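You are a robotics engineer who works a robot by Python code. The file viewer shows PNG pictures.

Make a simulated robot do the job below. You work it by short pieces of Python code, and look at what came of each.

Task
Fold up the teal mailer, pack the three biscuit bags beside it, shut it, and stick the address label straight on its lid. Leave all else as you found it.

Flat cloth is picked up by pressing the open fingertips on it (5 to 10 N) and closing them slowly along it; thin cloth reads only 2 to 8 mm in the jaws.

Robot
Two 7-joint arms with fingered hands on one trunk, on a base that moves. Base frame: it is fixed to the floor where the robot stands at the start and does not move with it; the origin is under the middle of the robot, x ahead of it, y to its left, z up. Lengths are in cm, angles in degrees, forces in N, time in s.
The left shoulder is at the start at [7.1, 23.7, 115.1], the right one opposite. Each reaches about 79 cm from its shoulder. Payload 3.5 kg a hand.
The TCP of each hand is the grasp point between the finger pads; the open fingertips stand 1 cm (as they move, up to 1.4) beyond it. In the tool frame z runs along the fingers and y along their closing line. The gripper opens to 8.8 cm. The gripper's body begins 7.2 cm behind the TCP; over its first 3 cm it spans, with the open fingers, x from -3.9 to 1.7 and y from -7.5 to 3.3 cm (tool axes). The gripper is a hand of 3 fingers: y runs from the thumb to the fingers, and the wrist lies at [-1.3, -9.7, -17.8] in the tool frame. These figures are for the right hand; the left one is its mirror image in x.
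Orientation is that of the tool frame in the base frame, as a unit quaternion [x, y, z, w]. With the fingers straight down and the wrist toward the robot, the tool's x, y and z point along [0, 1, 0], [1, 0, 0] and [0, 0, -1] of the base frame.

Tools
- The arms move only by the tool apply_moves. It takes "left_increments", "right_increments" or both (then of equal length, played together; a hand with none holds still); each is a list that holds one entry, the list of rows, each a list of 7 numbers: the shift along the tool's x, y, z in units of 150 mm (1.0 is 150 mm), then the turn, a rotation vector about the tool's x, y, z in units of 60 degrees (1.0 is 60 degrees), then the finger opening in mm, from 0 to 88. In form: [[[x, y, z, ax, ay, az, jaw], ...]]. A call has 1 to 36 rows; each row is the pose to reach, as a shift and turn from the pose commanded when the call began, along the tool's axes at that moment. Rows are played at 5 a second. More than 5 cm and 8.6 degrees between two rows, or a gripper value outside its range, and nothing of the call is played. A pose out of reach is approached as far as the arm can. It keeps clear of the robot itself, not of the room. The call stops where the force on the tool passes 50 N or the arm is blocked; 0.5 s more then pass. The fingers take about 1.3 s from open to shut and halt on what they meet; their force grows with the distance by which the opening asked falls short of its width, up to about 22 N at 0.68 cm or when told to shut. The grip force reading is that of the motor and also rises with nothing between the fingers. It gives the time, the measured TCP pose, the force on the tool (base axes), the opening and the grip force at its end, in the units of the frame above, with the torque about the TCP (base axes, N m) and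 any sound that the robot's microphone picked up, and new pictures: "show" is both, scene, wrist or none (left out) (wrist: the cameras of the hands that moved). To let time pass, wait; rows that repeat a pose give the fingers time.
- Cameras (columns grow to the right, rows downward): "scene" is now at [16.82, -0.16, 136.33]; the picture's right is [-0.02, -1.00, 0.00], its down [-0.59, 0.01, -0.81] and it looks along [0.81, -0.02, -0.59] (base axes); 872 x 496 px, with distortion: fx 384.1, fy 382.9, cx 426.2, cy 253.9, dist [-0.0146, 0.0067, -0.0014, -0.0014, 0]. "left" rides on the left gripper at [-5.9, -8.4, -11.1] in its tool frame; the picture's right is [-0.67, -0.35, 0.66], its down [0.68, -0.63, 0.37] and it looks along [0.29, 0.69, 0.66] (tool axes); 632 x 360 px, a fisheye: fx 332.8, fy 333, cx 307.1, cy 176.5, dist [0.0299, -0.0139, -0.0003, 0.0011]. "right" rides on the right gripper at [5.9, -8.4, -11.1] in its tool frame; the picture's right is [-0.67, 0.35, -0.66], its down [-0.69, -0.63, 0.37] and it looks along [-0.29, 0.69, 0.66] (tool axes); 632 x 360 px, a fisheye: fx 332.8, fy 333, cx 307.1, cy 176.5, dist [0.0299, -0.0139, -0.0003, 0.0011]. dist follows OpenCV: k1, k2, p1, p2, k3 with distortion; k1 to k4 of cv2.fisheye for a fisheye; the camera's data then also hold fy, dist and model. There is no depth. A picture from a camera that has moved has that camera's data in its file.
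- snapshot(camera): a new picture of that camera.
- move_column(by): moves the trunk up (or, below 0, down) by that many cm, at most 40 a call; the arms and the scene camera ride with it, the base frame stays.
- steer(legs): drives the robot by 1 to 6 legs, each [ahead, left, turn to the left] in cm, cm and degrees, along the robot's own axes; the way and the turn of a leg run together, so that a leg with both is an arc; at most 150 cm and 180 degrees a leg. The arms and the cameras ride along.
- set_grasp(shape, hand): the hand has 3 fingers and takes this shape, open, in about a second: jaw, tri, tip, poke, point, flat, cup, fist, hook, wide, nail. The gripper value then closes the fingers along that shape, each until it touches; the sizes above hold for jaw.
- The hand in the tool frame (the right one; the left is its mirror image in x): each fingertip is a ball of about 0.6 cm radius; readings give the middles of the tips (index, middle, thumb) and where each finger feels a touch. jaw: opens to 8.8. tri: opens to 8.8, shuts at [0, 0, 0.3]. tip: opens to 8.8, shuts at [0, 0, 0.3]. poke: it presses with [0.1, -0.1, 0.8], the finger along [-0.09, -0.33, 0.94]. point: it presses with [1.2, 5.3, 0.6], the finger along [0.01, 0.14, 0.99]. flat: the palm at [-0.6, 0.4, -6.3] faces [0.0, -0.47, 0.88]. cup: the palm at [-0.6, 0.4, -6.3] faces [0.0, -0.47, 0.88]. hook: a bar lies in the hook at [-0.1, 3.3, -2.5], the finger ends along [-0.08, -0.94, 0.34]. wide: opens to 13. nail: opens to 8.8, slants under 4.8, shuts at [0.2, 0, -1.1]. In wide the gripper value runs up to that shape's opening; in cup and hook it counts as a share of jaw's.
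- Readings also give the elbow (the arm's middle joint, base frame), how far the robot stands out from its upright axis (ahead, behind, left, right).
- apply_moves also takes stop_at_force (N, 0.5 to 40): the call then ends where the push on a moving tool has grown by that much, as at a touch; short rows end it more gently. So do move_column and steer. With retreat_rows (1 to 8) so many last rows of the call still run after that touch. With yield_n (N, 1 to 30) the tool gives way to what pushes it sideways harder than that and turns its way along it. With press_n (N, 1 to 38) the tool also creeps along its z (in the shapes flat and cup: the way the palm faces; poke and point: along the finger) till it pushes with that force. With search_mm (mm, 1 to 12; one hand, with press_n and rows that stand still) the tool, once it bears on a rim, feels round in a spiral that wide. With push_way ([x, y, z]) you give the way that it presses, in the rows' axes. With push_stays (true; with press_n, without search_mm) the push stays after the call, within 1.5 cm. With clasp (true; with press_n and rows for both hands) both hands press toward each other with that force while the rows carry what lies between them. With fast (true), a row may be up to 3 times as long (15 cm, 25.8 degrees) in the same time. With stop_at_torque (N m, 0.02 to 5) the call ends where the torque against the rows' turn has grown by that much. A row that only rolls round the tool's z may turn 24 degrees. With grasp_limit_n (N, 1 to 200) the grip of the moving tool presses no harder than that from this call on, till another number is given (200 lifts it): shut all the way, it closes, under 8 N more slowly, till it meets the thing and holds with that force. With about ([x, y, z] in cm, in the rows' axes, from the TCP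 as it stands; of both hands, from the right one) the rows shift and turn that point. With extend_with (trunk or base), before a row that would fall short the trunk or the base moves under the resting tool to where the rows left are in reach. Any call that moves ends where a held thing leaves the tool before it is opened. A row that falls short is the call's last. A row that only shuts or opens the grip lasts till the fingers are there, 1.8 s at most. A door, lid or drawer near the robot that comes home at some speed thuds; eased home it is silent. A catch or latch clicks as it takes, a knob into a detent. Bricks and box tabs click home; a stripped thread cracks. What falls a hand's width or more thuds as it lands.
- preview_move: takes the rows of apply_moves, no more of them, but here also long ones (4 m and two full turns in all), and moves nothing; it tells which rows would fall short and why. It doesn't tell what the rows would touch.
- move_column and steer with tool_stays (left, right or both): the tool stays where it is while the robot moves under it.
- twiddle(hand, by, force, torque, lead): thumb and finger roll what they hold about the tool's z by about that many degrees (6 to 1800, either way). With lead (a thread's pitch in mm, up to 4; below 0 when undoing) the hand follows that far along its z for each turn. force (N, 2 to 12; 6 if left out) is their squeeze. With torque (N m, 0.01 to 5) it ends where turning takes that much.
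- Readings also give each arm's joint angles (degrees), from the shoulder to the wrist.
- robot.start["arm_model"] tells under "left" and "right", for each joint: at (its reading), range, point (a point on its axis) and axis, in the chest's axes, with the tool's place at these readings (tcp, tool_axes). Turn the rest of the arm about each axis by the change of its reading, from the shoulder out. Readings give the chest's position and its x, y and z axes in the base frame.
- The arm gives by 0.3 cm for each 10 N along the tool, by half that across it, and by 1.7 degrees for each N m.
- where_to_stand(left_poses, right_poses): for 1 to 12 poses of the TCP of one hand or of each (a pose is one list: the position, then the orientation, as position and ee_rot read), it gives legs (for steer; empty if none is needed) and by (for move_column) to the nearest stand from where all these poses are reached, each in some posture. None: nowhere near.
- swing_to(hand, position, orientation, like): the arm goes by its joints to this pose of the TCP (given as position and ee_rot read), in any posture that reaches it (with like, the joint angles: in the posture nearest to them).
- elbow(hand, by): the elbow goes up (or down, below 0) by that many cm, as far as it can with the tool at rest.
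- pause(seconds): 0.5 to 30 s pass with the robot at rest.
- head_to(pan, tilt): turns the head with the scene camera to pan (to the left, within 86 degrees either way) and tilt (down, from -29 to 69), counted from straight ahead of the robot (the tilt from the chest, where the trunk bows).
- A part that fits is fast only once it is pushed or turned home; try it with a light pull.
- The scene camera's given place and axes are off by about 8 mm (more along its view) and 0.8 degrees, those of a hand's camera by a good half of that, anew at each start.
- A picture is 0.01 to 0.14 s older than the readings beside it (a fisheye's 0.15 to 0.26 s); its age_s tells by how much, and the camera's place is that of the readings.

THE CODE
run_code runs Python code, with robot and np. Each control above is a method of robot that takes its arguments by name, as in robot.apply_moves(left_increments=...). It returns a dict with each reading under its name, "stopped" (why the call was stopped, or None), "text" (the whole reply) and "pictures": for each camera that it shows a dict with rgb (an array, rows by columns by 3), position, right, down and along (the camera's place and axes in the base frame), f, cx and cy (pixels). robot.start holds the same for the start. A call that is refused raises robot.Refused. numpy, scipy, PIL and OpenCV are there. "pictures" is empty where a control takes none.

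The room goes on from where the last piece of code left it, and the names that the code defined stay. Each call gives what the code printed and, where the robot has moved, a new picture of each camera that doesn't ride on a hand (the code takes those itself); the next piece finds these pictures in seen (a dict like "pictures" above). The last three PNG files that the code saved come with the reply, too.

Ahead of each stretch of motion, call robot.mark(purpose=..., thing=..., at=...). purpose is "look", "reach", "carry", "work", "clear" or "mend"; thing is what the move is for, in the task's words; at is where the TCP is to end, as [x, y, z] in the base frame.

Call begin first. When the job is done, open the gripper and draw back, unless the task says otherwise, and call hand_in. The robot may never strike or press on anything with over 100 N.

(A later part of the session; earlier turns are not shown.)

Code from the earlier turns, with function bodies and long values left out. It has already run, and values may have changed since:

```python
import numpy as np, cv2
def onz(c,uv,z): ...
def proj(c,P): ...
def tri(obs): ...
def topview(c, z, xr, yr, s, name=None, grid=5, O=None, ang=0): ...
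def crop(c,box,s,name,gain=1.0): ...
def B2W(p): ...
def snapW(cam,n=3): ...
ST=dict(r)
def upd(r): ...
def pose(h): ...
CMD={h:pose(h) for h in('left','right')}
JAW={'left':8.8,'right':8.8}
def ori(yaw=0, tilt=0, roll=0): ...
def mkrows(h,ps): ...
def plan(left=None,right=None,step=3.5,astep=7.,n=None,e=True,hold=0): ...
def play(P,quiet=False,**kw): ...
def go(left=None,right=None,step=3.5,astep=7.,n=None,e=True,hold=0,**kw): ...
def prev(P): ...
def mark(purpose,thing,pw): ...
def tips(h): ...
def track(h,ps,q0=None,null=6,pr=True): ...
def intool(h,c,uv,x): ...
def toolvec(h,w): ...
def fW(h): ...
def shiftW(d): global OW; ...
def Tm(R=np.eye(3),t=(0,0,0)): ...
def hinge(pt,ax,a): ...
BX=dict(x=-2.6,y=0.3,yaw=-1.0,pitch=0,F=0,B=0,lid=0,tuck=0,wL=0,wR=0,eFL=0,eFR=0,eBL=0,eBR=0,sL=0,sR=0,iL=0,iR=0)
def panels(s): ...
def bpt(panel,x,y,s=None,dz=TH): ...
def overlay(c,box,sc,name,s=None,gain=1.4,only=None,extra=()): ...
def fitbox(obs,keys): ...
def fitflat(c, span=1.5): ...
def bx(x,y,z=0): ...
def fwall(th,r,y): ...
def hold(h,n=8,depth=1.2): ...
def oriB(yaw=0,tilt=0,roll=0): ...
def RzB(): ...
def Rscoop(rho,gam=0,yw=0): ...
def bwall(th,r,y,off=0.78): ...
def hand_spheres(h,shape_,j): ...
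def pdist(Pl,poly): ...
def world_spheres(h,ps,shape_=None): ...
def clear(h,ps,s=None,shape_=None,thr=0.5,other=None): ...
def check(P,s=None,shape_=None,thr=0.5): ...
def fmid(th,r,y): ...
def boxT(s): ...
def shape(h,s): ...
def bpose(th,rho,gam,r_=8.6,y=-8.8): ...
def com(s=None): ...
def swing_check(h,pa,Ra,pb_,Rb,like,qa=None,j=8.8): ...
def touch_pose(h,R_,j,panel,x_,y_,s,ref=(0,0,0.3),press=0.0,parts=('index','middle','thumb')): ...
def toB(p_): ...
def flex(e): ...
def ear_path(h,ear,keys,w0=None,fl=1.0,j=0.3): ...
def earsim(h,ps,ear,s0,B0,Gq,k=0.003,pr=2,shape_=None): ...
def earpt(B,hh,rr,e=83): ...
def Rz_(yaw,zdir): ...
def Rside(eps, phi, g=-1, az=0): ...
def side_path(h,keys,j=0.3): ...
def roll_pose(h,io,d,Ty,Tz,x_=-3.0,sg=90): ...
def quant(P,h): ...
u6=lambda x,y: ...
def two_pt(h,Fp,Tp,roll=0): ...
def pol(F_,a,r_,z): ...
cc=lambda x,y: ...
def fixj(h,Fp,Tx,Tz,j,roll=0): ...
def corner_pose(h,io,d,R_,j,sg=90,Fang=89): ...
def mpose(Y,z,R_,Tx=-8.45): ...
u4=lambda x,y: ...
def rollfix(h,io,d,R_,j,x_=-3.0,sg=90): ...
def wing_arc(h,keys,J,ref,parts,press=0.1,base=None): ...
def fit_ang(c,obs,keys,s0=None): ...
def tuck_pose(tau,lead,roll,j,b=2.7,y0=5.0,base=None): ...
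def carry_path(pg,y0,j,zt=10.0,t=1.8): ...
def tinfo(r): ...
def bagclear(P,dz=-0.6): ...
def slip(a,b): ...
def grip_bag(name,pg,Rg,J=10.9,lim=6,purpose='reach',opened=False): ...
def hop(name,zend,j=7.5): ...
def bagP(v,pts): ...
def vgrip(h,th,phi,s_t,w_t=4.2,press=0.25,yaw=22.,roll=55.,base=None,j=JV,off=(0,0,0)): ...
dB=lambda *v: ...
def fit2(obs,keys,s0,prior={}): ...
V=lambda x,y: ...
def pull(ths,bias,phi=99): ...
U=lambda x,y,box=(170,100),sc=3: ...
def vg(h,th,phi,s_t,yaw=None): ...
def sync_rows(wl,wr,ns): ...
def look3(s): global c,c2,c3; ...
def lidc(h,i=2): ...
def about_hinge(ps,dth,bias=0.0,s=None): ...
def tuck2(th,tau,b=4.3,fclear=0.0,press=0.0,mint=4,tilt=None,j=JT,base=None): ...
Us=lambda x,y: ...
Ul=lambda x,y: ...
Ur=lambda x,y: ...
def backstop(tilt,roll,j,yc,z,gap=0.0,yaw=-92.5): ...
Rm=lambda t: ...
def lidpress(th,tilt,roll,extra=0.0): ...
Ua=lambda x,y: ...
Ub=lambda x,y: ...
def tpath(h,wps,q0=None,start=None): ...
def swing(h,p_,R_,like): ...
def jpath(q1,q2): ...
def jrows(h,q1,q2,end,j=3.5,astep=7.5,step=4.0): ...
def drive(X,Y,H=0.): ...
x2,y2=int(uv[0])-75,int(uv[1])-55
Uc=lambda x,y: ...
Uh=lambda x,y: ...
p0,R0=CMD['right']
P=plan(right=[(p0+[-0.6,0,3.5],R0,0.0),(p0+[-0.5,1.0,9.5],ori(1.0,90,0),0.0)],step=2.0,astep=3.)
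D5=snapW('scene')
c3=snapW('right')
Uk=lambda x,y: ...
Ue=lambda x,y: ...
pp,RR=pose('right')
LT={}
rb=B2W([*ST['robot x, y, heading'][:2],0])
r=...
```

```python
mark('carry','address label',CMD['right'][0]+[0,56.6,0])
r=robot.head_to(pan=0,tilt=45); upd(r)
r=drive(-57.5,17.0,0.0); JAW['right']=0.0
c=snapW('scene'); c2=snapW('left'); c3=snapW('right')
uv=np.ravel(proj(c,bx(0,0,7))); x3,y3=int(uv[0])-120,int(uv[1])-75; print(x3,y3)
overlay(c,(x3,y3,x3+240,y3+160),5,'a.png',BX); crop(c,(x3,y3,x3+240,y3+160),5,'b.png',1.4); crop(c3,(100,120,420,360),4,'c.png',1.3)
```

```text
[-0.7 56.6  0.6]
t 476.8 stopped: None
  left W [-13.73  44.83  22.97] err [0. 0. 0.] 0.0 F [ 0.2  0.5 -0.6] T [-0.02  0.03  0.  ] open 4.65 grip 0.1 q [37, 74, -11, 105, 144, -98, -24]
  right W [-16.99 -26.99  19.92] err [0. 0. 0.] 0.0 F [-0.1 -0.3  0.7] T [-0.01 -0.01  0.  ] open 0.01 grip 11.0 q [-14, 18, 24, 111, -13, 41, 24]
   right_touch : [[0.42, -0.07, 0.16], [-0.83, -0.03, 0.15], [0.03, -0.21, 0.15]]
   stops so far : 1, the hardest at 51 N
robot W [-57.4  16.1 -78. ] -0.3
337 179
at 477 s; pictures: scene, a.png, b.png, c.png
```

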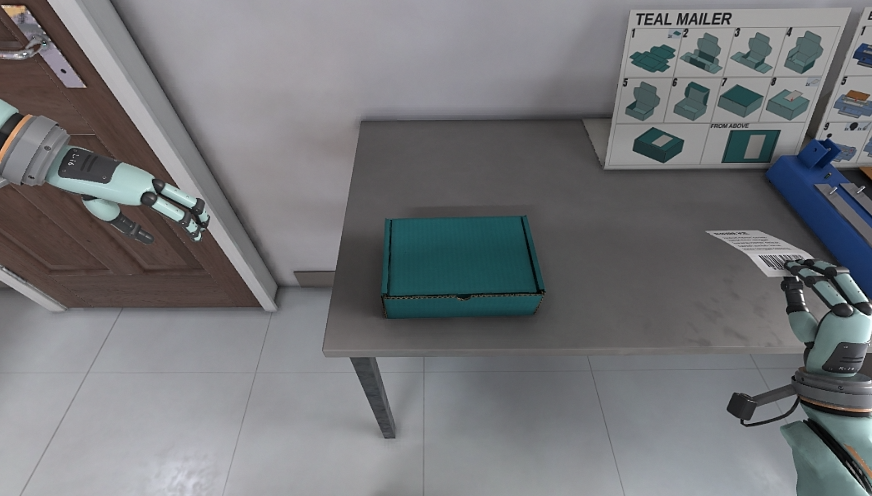

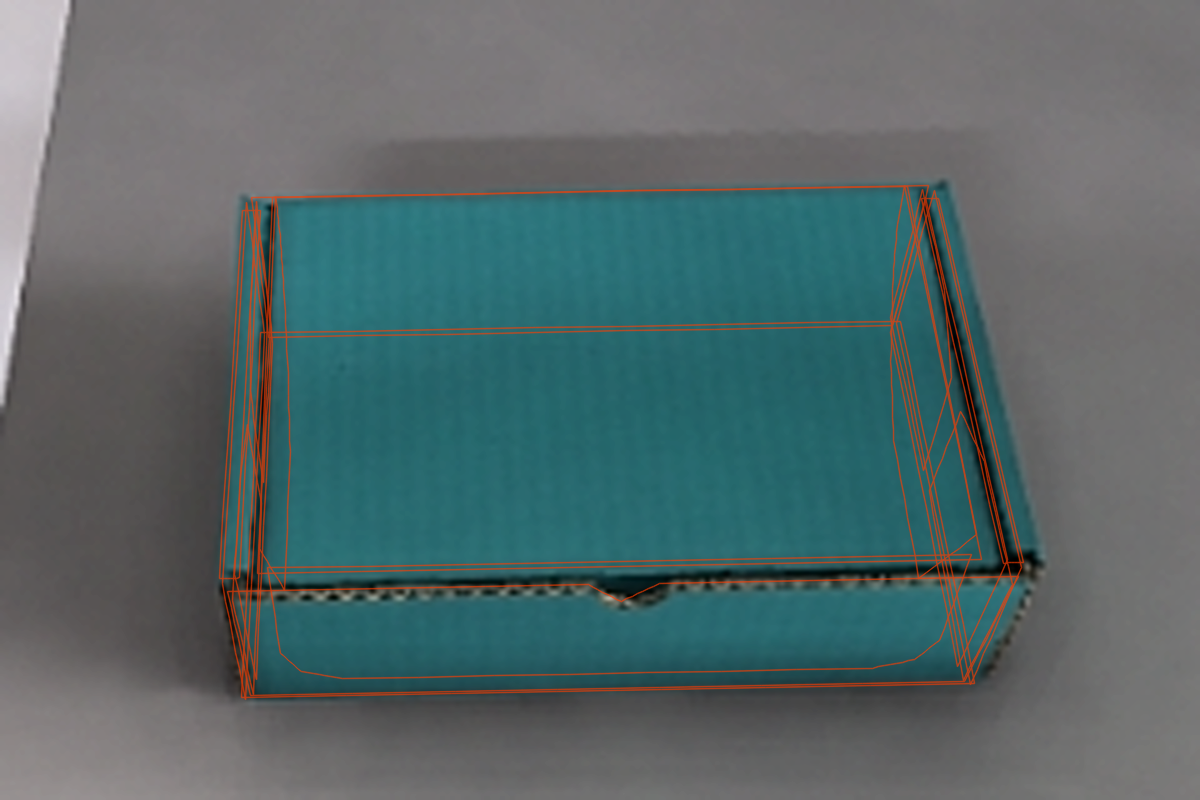

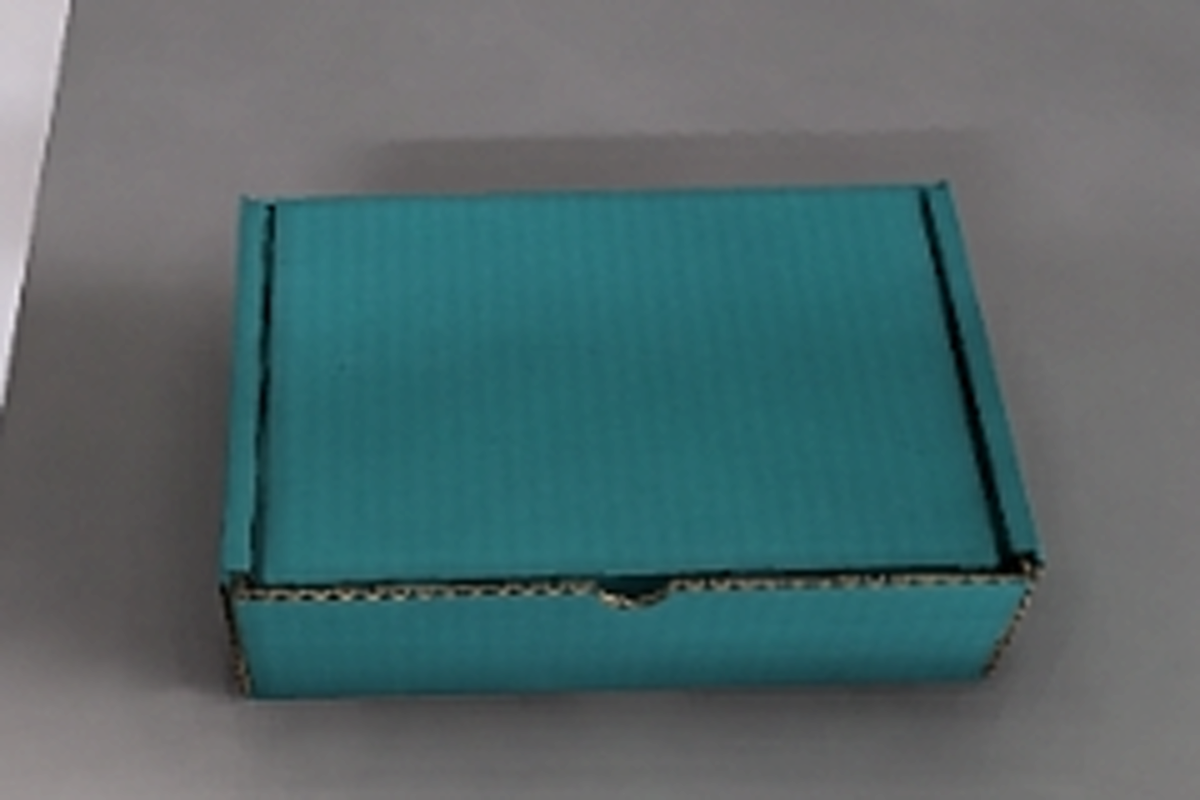

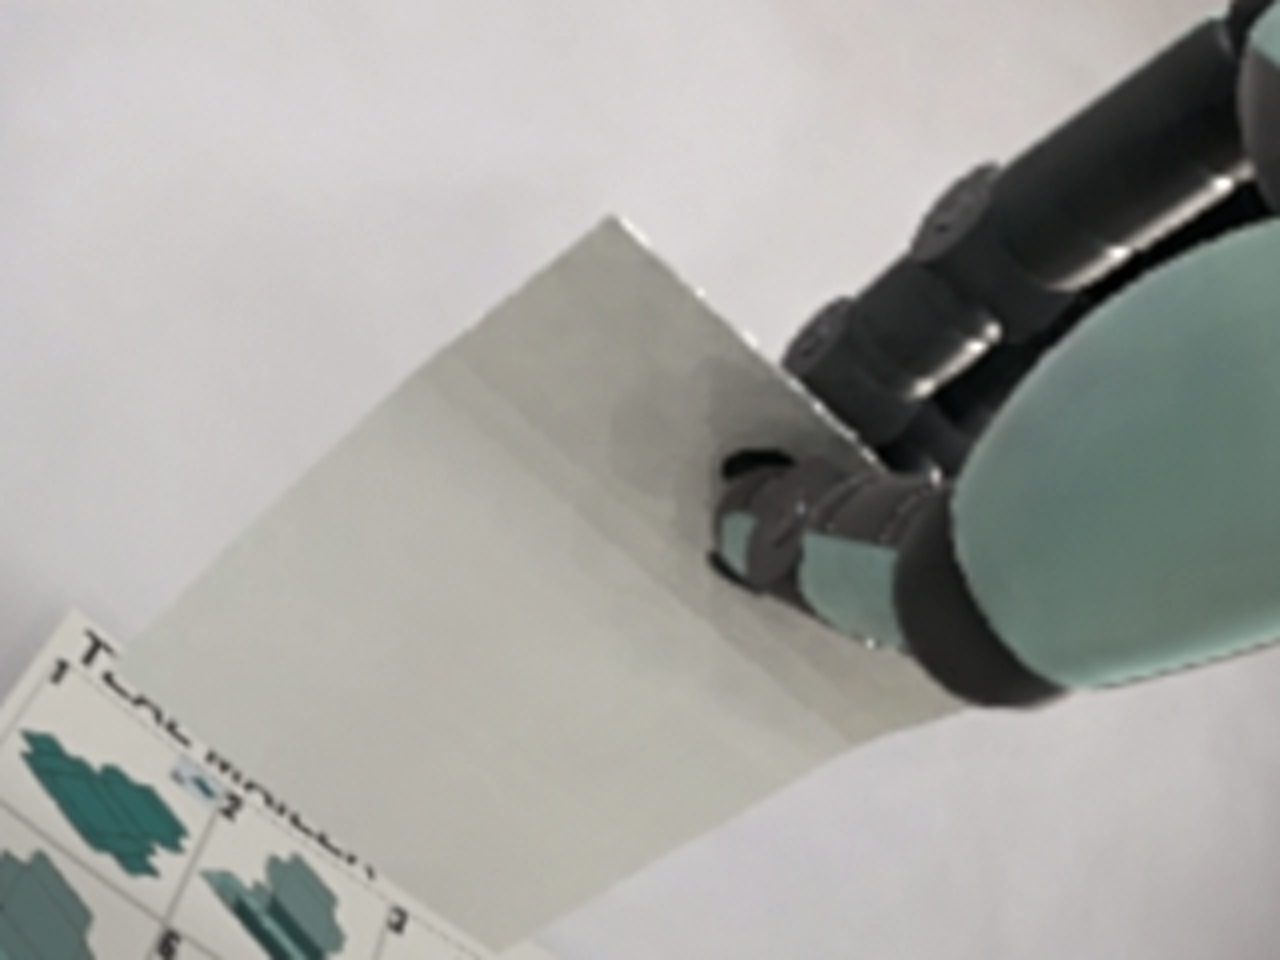

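```python
U3=lambda x,y:(x3+(x+.5)/5-.5,y3+(y+.5)/5-.5)
Q={n:onz(c,U3(*u),z) for n,u,z in[('BL',(275,205),7.6),('BR',(920,187),7.6),('FL',(264,583),7.25),('FR',(1001,566),7.25)]}
for n in Q: print(n,Q[n].round(2),toB(Q[n]).round(2))
yw=lambda a_,b_:np.degrees(np.arctan2(*(b_-a_)[1::-1]))
print('yaw',yw(Q['FL'],Q['BL']),yw(Q['FR'],Q['BR']),yw(Q['BR'],Q['BL'])-90,yw(Q['FR'],Q['FL'])-90,'centre',np.mean(list(Q.values()),0).round(2))
ctr=np.mean(list(Q.values()),0)
BX['yaw']=1.1; BX['x']=float(ctr[0]-0.45); BX['y']=float(ctr[1]); print(BX['x'],BX['y'])
YL=-1.2
wr=[(bx(-8.5,-22,18.5),oriB(0,89,0),0.0),(bx(-4.6,-8,15.5),oriB(0,86,0),0.0),(bx(-3.3,YL,13.4),oriB(0,84,0),0.0)]
RLp=oriB(-90,0,3)
wl=[(bx(-1,18,19.5),oriB(-90,3,3),4.2),(bx(4.2,YL+3.0,14.0),RLp,3.6)]
P=plan(left=wl,right=wr,step=3.2,astep=6.)
check(P,thr=2.5); r=prev(P); track('right',P['right']); track('left',P['left'])
```

```text
BL [ 2.43 21.64  7.6 ] [ 7.34 10.85  7.6 ]
BR [ 3.08 -0.57  7.6 ] [  7.65 -11.37   7.6 ]
FL [-12.49  21.2    7.25] [-7.58 10.65  7.25]
FR [-12.05  -0.79   7.25] [ -7.49 -11.35   7.25]
yaw 1.6829511318460322 0.8159952545443006 1.6840545902293798 1.1276330022977419 centre [-4.76 10.37  7.42]
-5.2082464913440765 10.367918535747767
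left 13 rows; near: {}
right 13 rows; near: {}
every row is in reach
left fingertips at the last pose, as now bent (base frame): [[93.8, 53.3, 91.6], [95.2, 52.8, 91.8], [96.0, 58.6, 91.7]]
right fingertips at the last pose, as now bent (base frame): [[87.4, 55.7, 91.6], [87.0, 54.4, 91.7], [87.1, 55.3, 90.9]]
right maxerr 0.0 qend [ -4. -21. -11.  97. -23.  37. -20.] min [-14. -21. -11.  97. -26.  31. -20.] max [ -4.  16.  22. 117. -13.  40.  23.] elbow [-55.   3.   9.]
left maxerr 0.0 qend [ 73.  19. -42.  64. 105. -87. -19.] min [ 40.  19. -42.  64. 105. -98. -23.] max [ 73.  72. -14. 104. 142. -87. -13.] elbow [-22.  41.  27.]
at 477 s; pictures: scene
```

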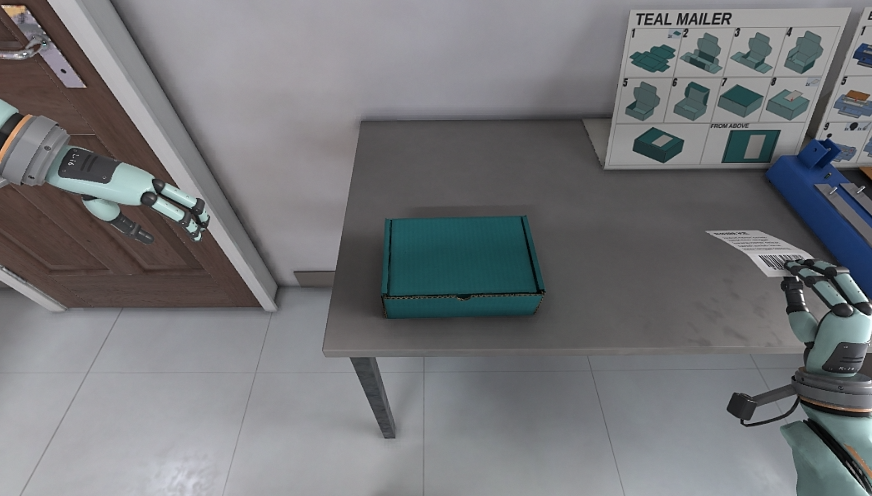

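```python
BX['yaw']=1.3
wr=[(bx(-8.5,-22,18.5),oriB(0,89,0),0.0),(bx(-4.6,-8,15.8),oriB(0,86,0),0.0),(bx(-3.3,YL,13.6),oriB(0,84,0),0.0)]
RLp=oriB(-90,0,3)
wl=[(bx(-1,18,19.5),oriB(-90,3,3),4.2),(bx(4.2,YL+3.0,14.5),RLp,3.6)]
P=plan(left=wl,right=wr,step=3.0,astep=6.)
mark('carry','address label',P['right'][-1][0])
r=play(P)
c=snapW('scene'); c2=snapW('left'); c3=snapW('right')
crop(c,(x3,y3,x3+240,y3+160),5,'a.png',1.3); overlay(c2,(0,0,632,360),2,'b.png',BX); overlay(c3,(0,0,632,360),2,'c.png',BX)
```

```text
t 480.4 stopped: None
  left W [-1.13 12.55 14.6 ] err [-0.08  0.28  0.1 ] 0.5 F [-1.1 -1.2  1. ] T [ 0.03 -0.01 -0.02] open 3.58 grip 0.1 q [73, 21, -43, 67, 105, -87, -17]
  right W [-8.49  9.19 13.58] err [-0.01  0.1  -0.02] 0.3 F [0.2 0.6 0.2] T [-0.02 -0.01  0.  ] open 0.01 grip 12.3 q [-1, -8, -22, 99, 9, 37, -45]
   right_touch : [[0.36, -0.01, 0.18], [-0.96, 0.0, 0.26], [0.06, -0.1, 0.21]]
   left joints allow a turn about the tool's z of : [40.0, -150.0]
   right joints allow a turn about the tool's z of : [0.0, -360.0]
   stops so far : 1, the hardest at 51 N
at 480 s; pictures: scene, a.png, b.png, c.png
```

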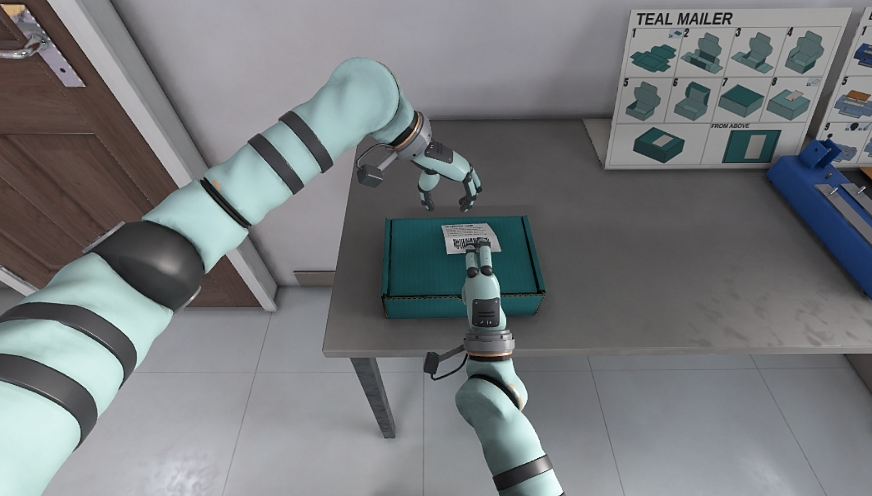

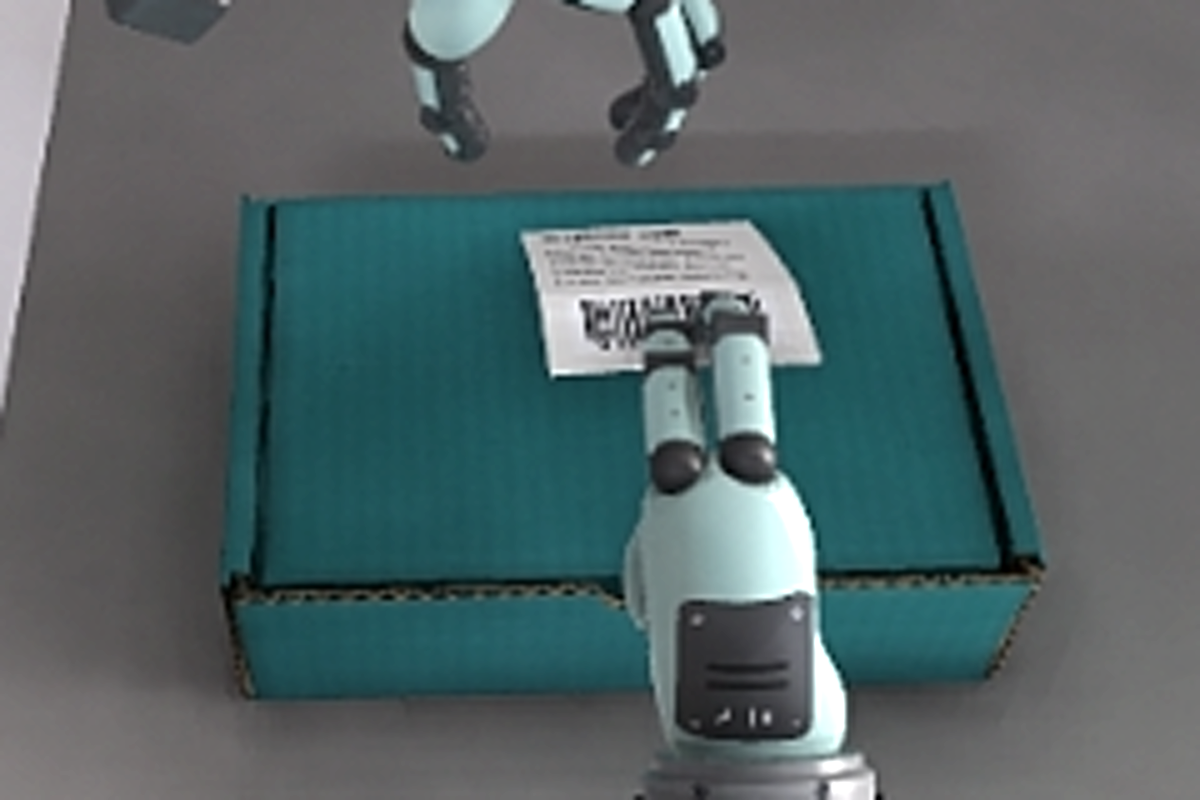

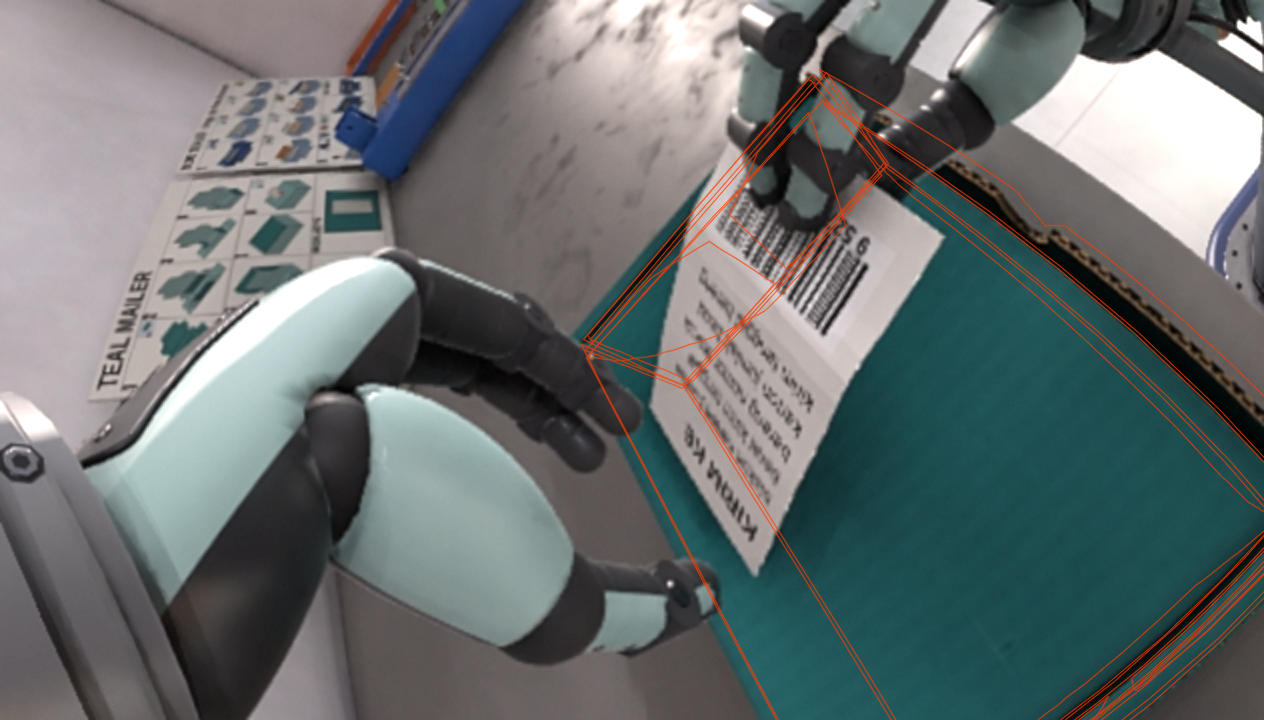

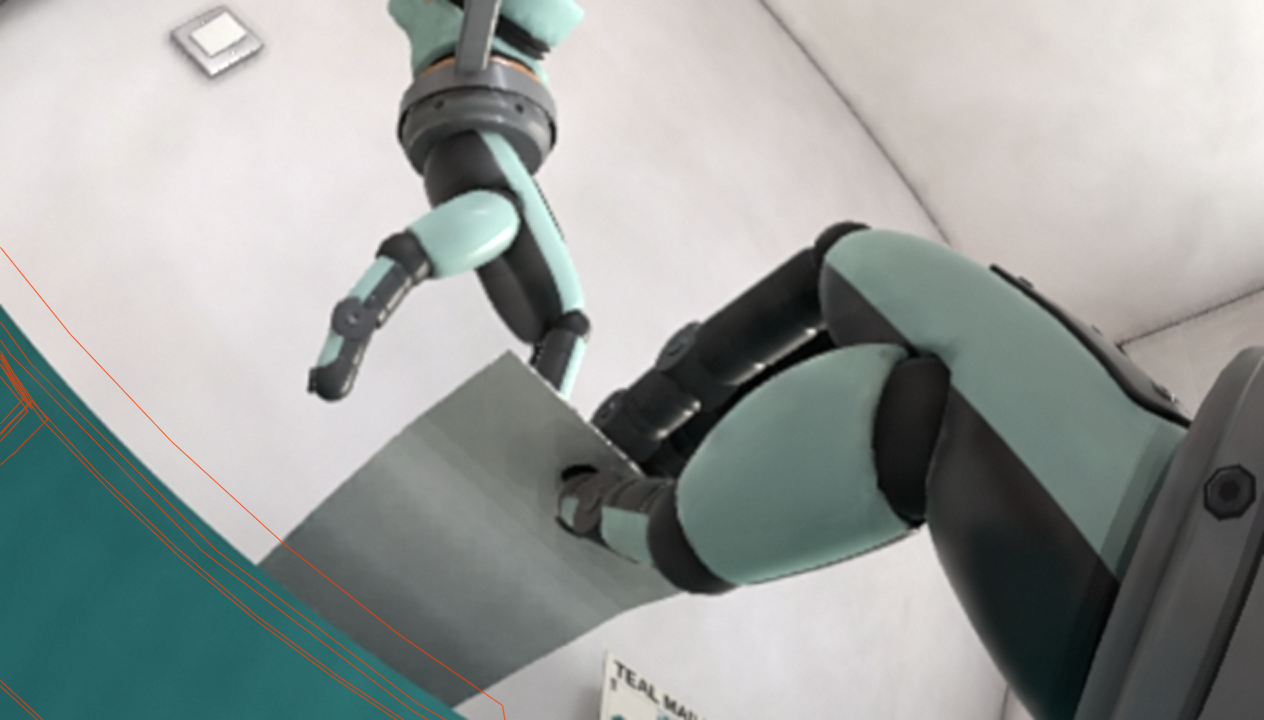

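```python
LB={}
for n,a_,b_ in[('FL',(520,231),(756,576)),('FR',(748,221),(650,407)),('NL',(553,377),(944,237))]:
    X,e=tri([(c,U3(*a_)),(c2,V(*b_))]); LB[n]=X; print(n,toB(X).round(2),e)
LB['NR']=onz(c,U3(822,363),LB['NL'][2]); print('NR',toB(LB['NR']).round(2))
print('yaw',yw(LB['NL'],LB['FL']),yw(LB['NR'],LB['FR']),yw(LB['FR'],LB['FL'])-90,yw(LB['NR'],LB['NL'])-90)
wr=[(bx(-3.45,YL,12.6),oriB(0,81,0),0.0),(bx(-3.8,YL,11.0),oriB(0,73,0),0.0),(bx(-3.95,YL,9.5),oriB(0,63,0),0.0)]
P=plan(right=wr,step=0.8,astep=4.)
check(P,thr=1.5); r=prev(P); track('right',P['right'])
```

```text
FL [5.26 2.87 9.06] [array([ 0.4, -0.5]), array([1.8, 0.4])]
FR [ 5.56 -4.65  8.98] [array([ 0.2, -0.5]), array([1.4, 0. ])]
NL [-4.41  2.47 13.82] [array([ 0.8, -0.7]), array([3.4, 0.9])]
NR [-4.26 -4.95 13.82]
yaw 3.6732396847047752 3.040105941898572 3.58445396273018 2.4952679719257986
right 7 rows; near: {'thumb-F': [0.9, 4, 6], 'thumb-lid': [1.0, 5, 6], 'thumb-tuck': [1.3, 5, 6]}
every row is in reach
right fingertips at the last pose, as now bent (base frame): [[86.8, 55.8, 87.6], [86.5, 54.5, 87.6], [86.3, 55.6, 87.0]]
right maxerr 0.0 qend [ -9. -20. -17. 107.  23.   8. -50.] min [ -9. -20. -21.  99.  10.   8. -50.] max [ -1.  -9. -17. 107.  23.  36. -45.] elbow [-58.   3.   9.]
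at 480 s; pictures: scene
```

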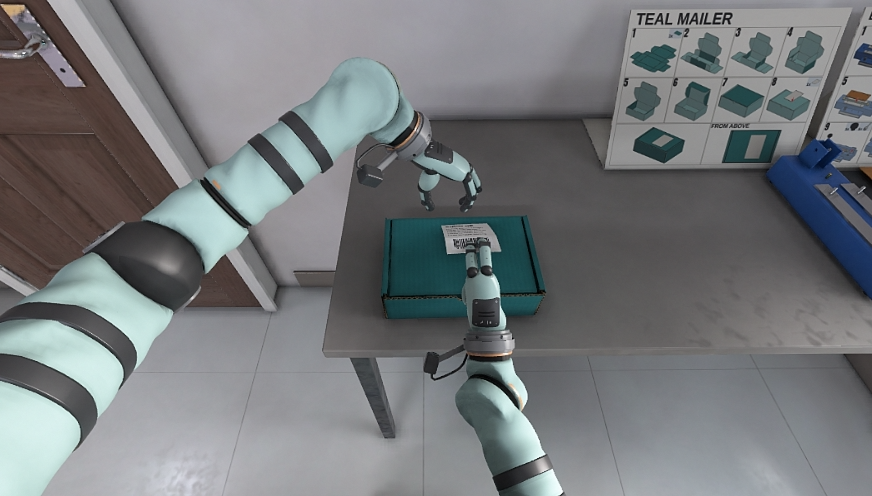

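```python
a_=onz(c2,V(756,576),9.0); b_=onz(c2,V(650,407),9.0); print('label far edge',yw(b_,a_)-90,np.linalg.norm(a_-b_))
n_=onz(c2,V(944,237),13.75); print('label left edge',yw(n_,a_))
# lid back edge and front wall top from pixels
im=c2['rgb'].astype(float); teal=(im[...,1]-im[...,0])
pts=[]
for v in list(range(228,270,6))+list(range(318,356,6)):
    row=teal[v]; u0=int(np.interp(v,[170,360],[289,382])); seg=row[u0-10:u0+10]; k=np.argmax(np.diff(seg)); pts.append(onz(c2,(u0-10+k+0.5,v),7.6))
pts=np.array(pts); print(pts.round(2)[:,:2].tolist()); print('lid back',-np.degrees(np.arctan(np.polyfit(pts[:,1],pts[:,0],1)[0])))
f1=onz(c2,V(950,162),7.5); f2=onz(c2,V(1262,415),7.5); print('front wall',yw(f1,f2)-90)
tp=topview(c,7.5,(-16,6),(-4,25),40,'a.png',False)
```

```text
label far edge 3.338811535390491 7.486242817360948
label left edge 4.101954283344421
[[3.2, 5.42], [3.19, 6.05], [3.18, 6.66], [3.17, 7.26], [3.15, 7.84], [3.14, 8.41], [3.13, 8.96], [3.07, 13.46], [3.07, 13.92], [3.06, 14.37], [3.06, 14.82], [2.99, 15.3], [2.99, 15.73], [2.99, 16.17]]
lid back 1.047971597533428
front wall 1.6712301652204076
at 480 s; pictures: a.png
```

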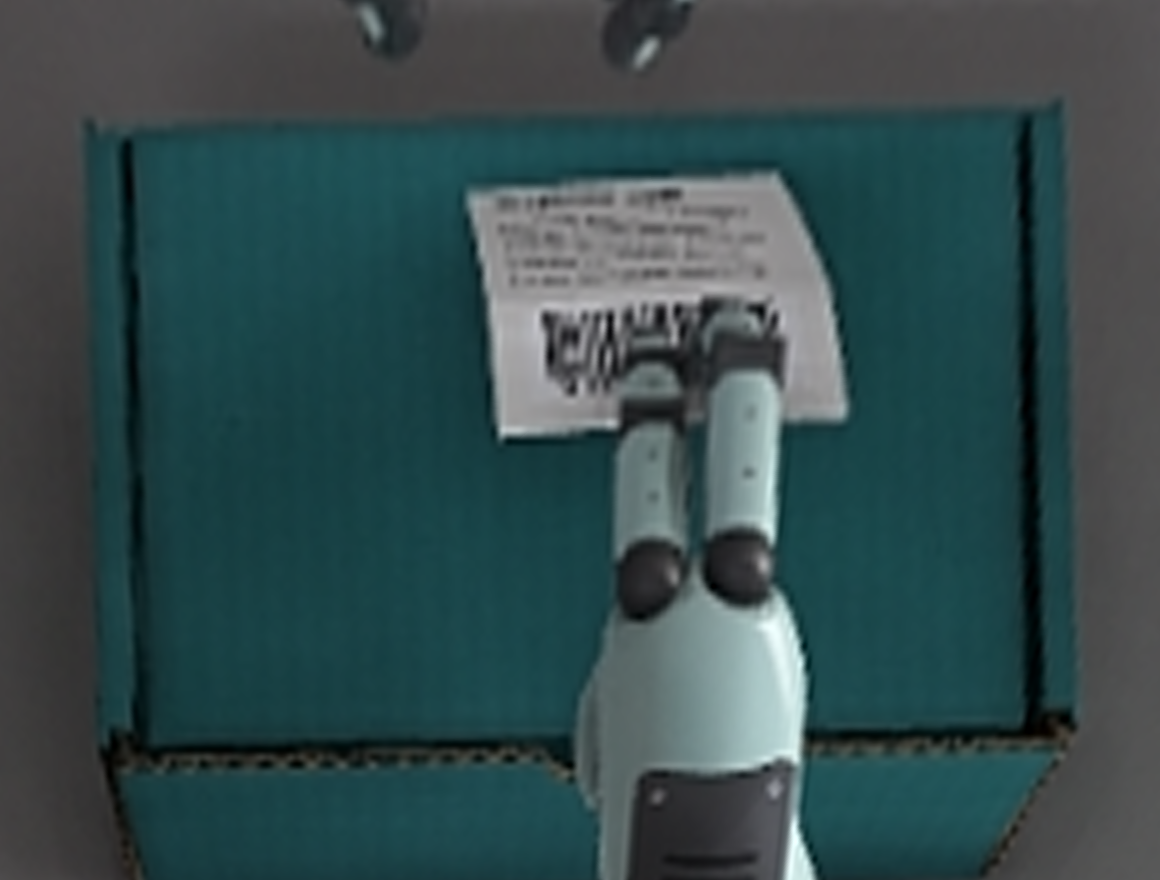

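```python
DYW=-2.0
wr=[(bx(-2.9,YL,12.9),oriB(DYW,83,0),0.0),(bx(-2.9,YL,12.2),oriB(DYW,81,0),0.0),(bx(-3.4,YL,11.4),oriB(DYW,77,0),0.0),(bx(-3.85,YL,10.5),oriB(DYW,71,0),0.0),(bx(-4.02,YL,9.5),oriB(DYW,63,0),0.0)]
wl=[(bx(4.3,YL+1.0,12.8),RLp,3.6),(bx(4.3,YL,10.3),RLp,3.6)]
P=plan(left=wl,right=wr,step=0.6,astep=3.)
check(P,thr=1.5); r=prev(P); assert 'every row is in reach' in r['text']
mark('carry','address label onto the lid',P['right'][-1][0])
r=play(P,stop_at_force=5)
c=snapW('scene'); c2=snapW('left'); c3=snapW('right')
topview(c,7.5,(-16,6),(-4,25),40,'a.png',False); crop(c2,(200,0,632,360),3,'b.png',1.1); crop(c3,(100,120,420,360),4,'c.png',1.3)
```

```text
left 10 rows; near: {}
right 10 rows; near: {'thumb-F': [0.9, 5, 9], 'thumb-lid': [1.0, 7, 9], 'thumb-tuck': [1.2, 8, 9]}
every row is in reach
left fingertips at the last pose, as now bent (base frame): [[93.1, 50.9, 88.0], [94.5, 50.4, 88.1], [95.1, 55.4, 88.0]]
right fingertips at the last pose, as now bent (base frame): [[86.8, 55.8, 87.6], [86.4, 54.5, 87.6], [86.2, 55.6, 87.0]]
t 484.0 stopped: None
  left W [-0.71  9.42 10.33] err [0.17 0.15 0.03] 0.5 F [-0.1  1.  -1.3] T [-0.   -0.02 -0.01] open 3.58 grip 0.0 q [72, 15, -44, 58, 100, -81, -23]
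  right W [-9.23  9.02  9.52] err [-0.03 -0.06  0.02] 0.3 F [ 0.7 -0.3  0.3] T [ 0.01  0.   -0.01] open 0.01 grip 12.2 q [9, 13, -43, 109, 81, 56, -110]
   right_touch : [[0.48, 0.03, 0.22], [-0.85, 0.06, 0.26], [-0.05, 0.0, 0.17]]
   left joints allow a turn about the tool's z of : [30.0, -140.0]
   right joints allow a turn about the tool's z of : [50.0, -130.0]
   stops so far : 1, the hardest at 51 N
at 484 s; pictures: scene, a.png, b.png, c.png
```

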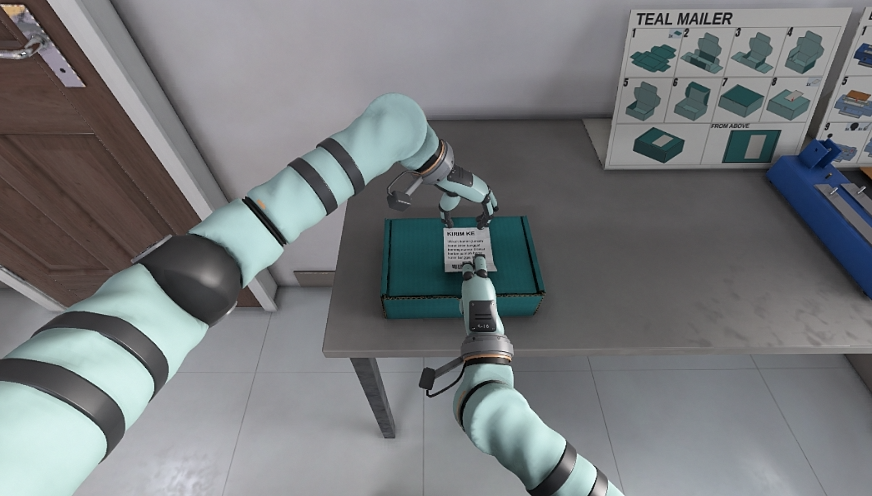

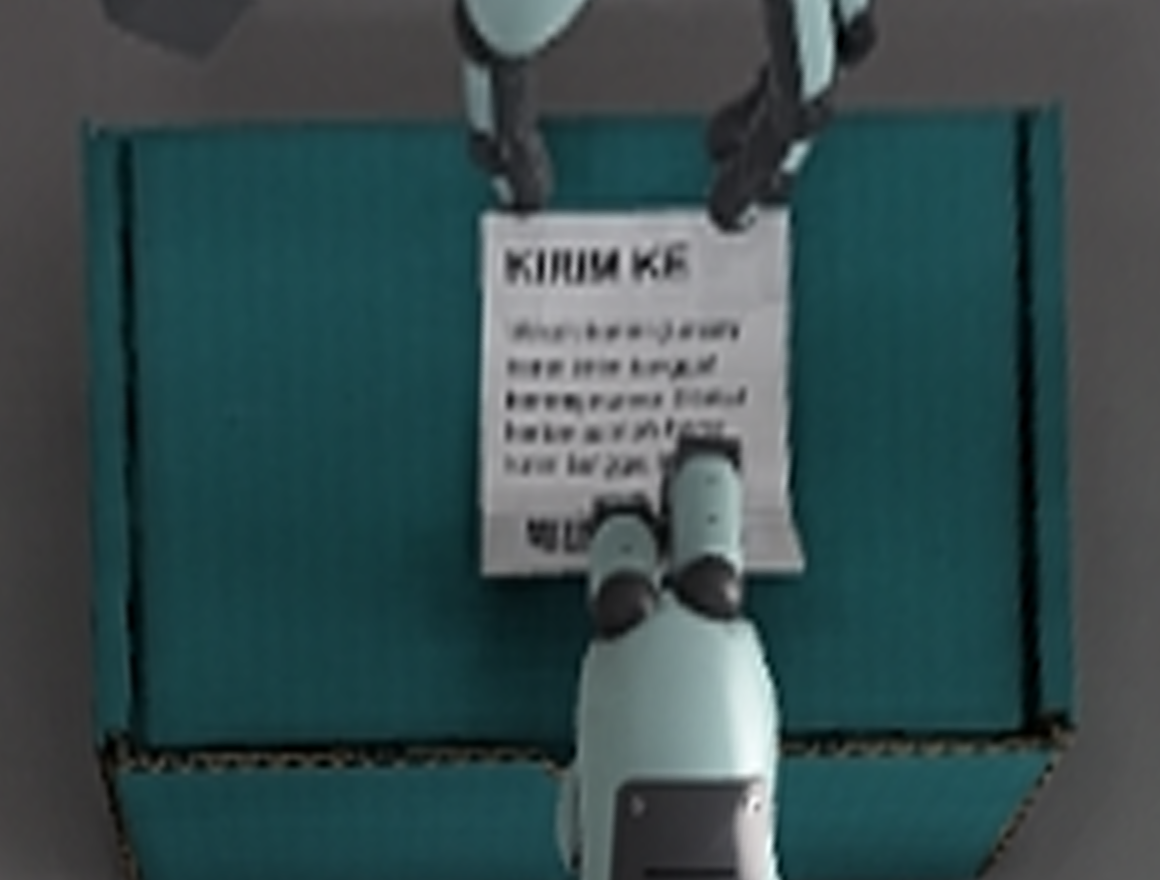

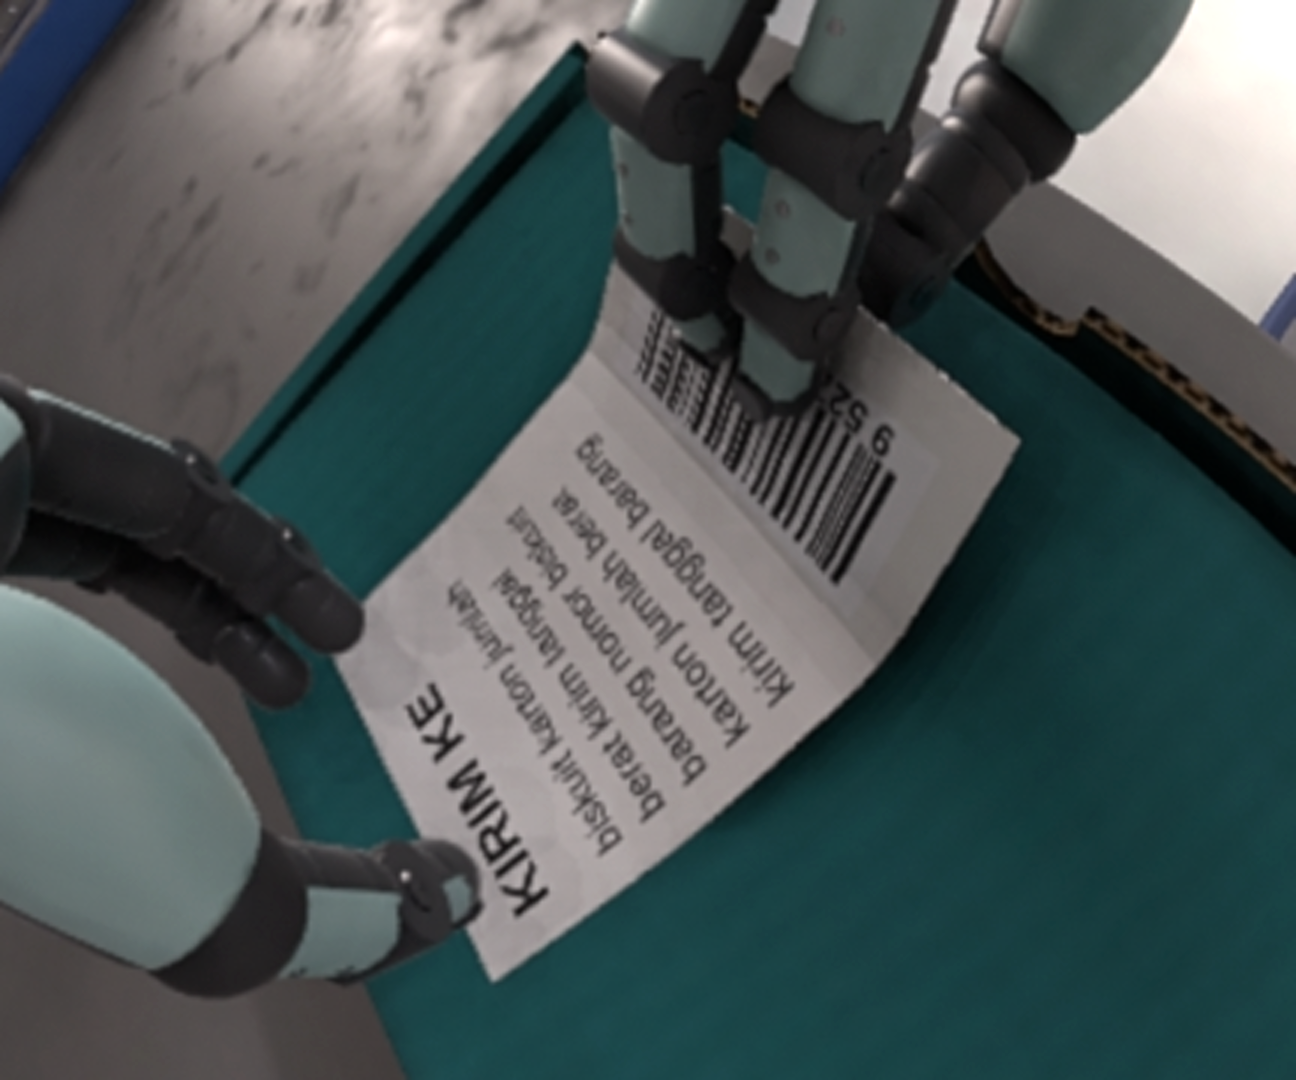

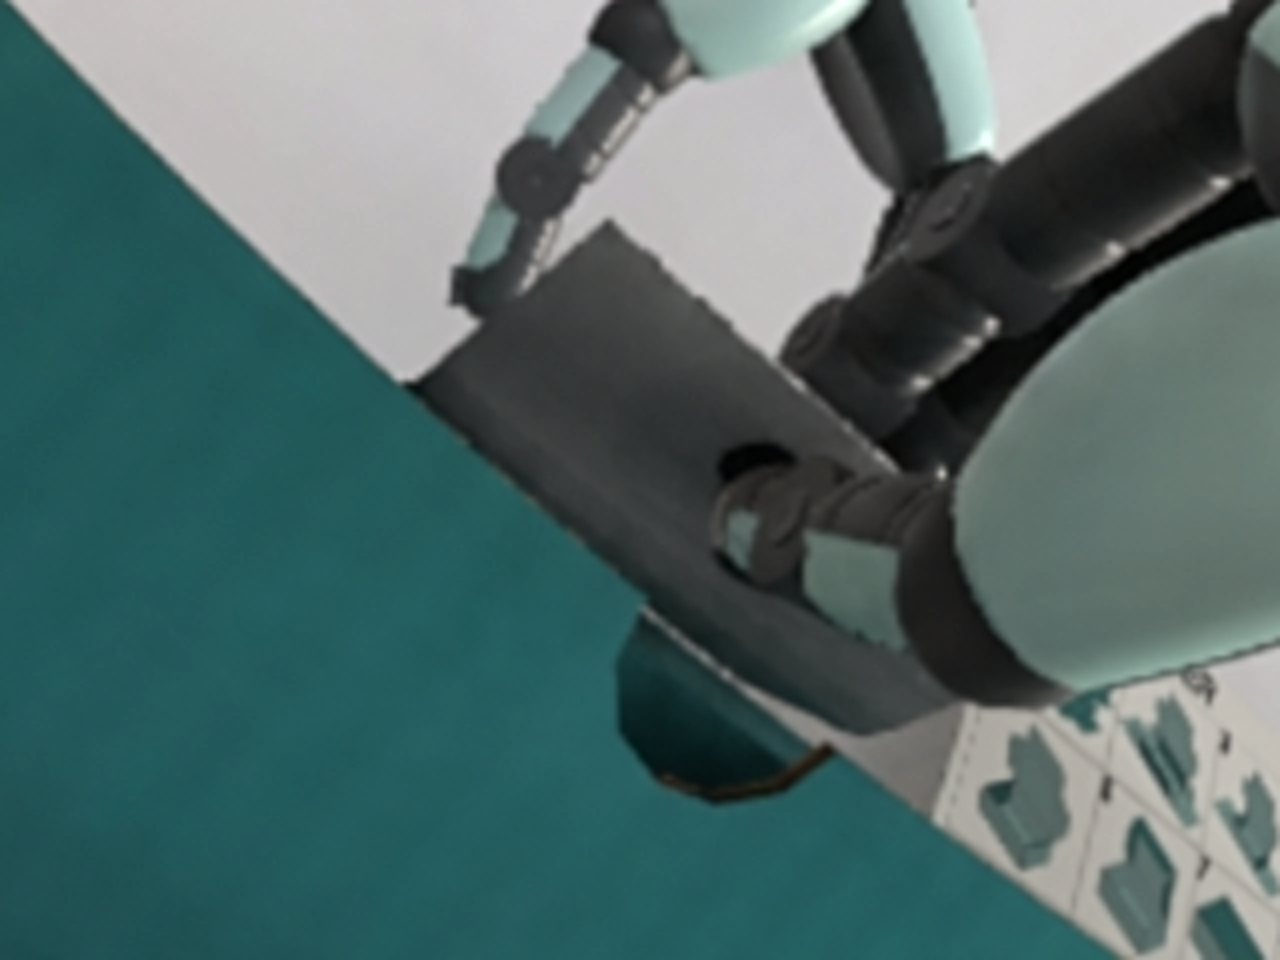

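```python
mark('work','press the address label on the lid',bx(3.6,YL+0.1,8.3))
r=go(left=[(bx(3.65,YL+0.1,9.3),RLp,3.6),(bx(3.6,YL+0.1,7.9),RLp,3.6)],step=0.45,e=False,stop_at_force=3)
r=play({'left':[(*CMD['left'],JAW['left'])]*3},press_n=8,push_stays=True,push_way=toolvec('left',(0,0,-1)))
print([toB(t).round(2).tolist() for t in tips('left')])
c=snapW('scene'); c2=snapW('left')
topview(c,7.5,(-16,6),(-4,25),40,'a.png',False); crop(c2,(200,0,632,360),3,'b.png',1.1)
```

```text
t 485.8 stopped: stopped in row 6 (left hand): the force on the tool changed by as much as was asked; the commanded pose now lies on the row's line, as far along as the tool got
  left W [-1.45  9.41  8.72] err [0.14 0.06 0.82] 0.5 F [-0.1 -0.8  0.4] T [0.03 0.01 0.02] open 3.62 grip 0.1 q [70, 14, -44, 60, 99, -80, -24]
   right_touch : [[0.55, 0.01, 0.19], [-0.92, 0.09, 0.16], [0.02, -0.02, 0.21]]
   left joints allow a turn about the tool's z of : [30.0, -140.0]
   stops so far : 1, the hardest at 51 N
   stopped in row 6 (left hand) : the force on the tool changed by as much as was asked; the commanded pose now lies on the row's line, as far along as the tool got
t 486.5 stopped: None
  left W [-1.44  9.41  8.6 ] err [ 0.01  0.   -0.12] 0.1 F [-0.4  0.4  8.4] T [ 0.13  0.03 -0.04] open 3.65 grip 0.1 q [70, 14, -44, 59, 99, -80, -24]
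   left_mean force : [0.32, 0.24, 5.31]
   left_still pressing with : 8
   left_touch : [[-0.84, 2.61, 0.96], None, [-0.31, -2.86, 1.01]]
   right_mean force : [0.05, -0.47, -0.35]
   right_touch : [[0.42, -0.02, 0.19], [-0.93, 0.17, 0.17], [0.02, 0.02, 0.16]]
   left joints allow a turn about the tool's z of : [30.0, -140.0]
   stops so far : 1, the hardest at 51 N
[[3.25, -3.44, 8.33], [4.68, -3.46, 8.31], [3.8, 1.44, 8.2]]
at 487 s; pictures: scene, a.png, b.png
```

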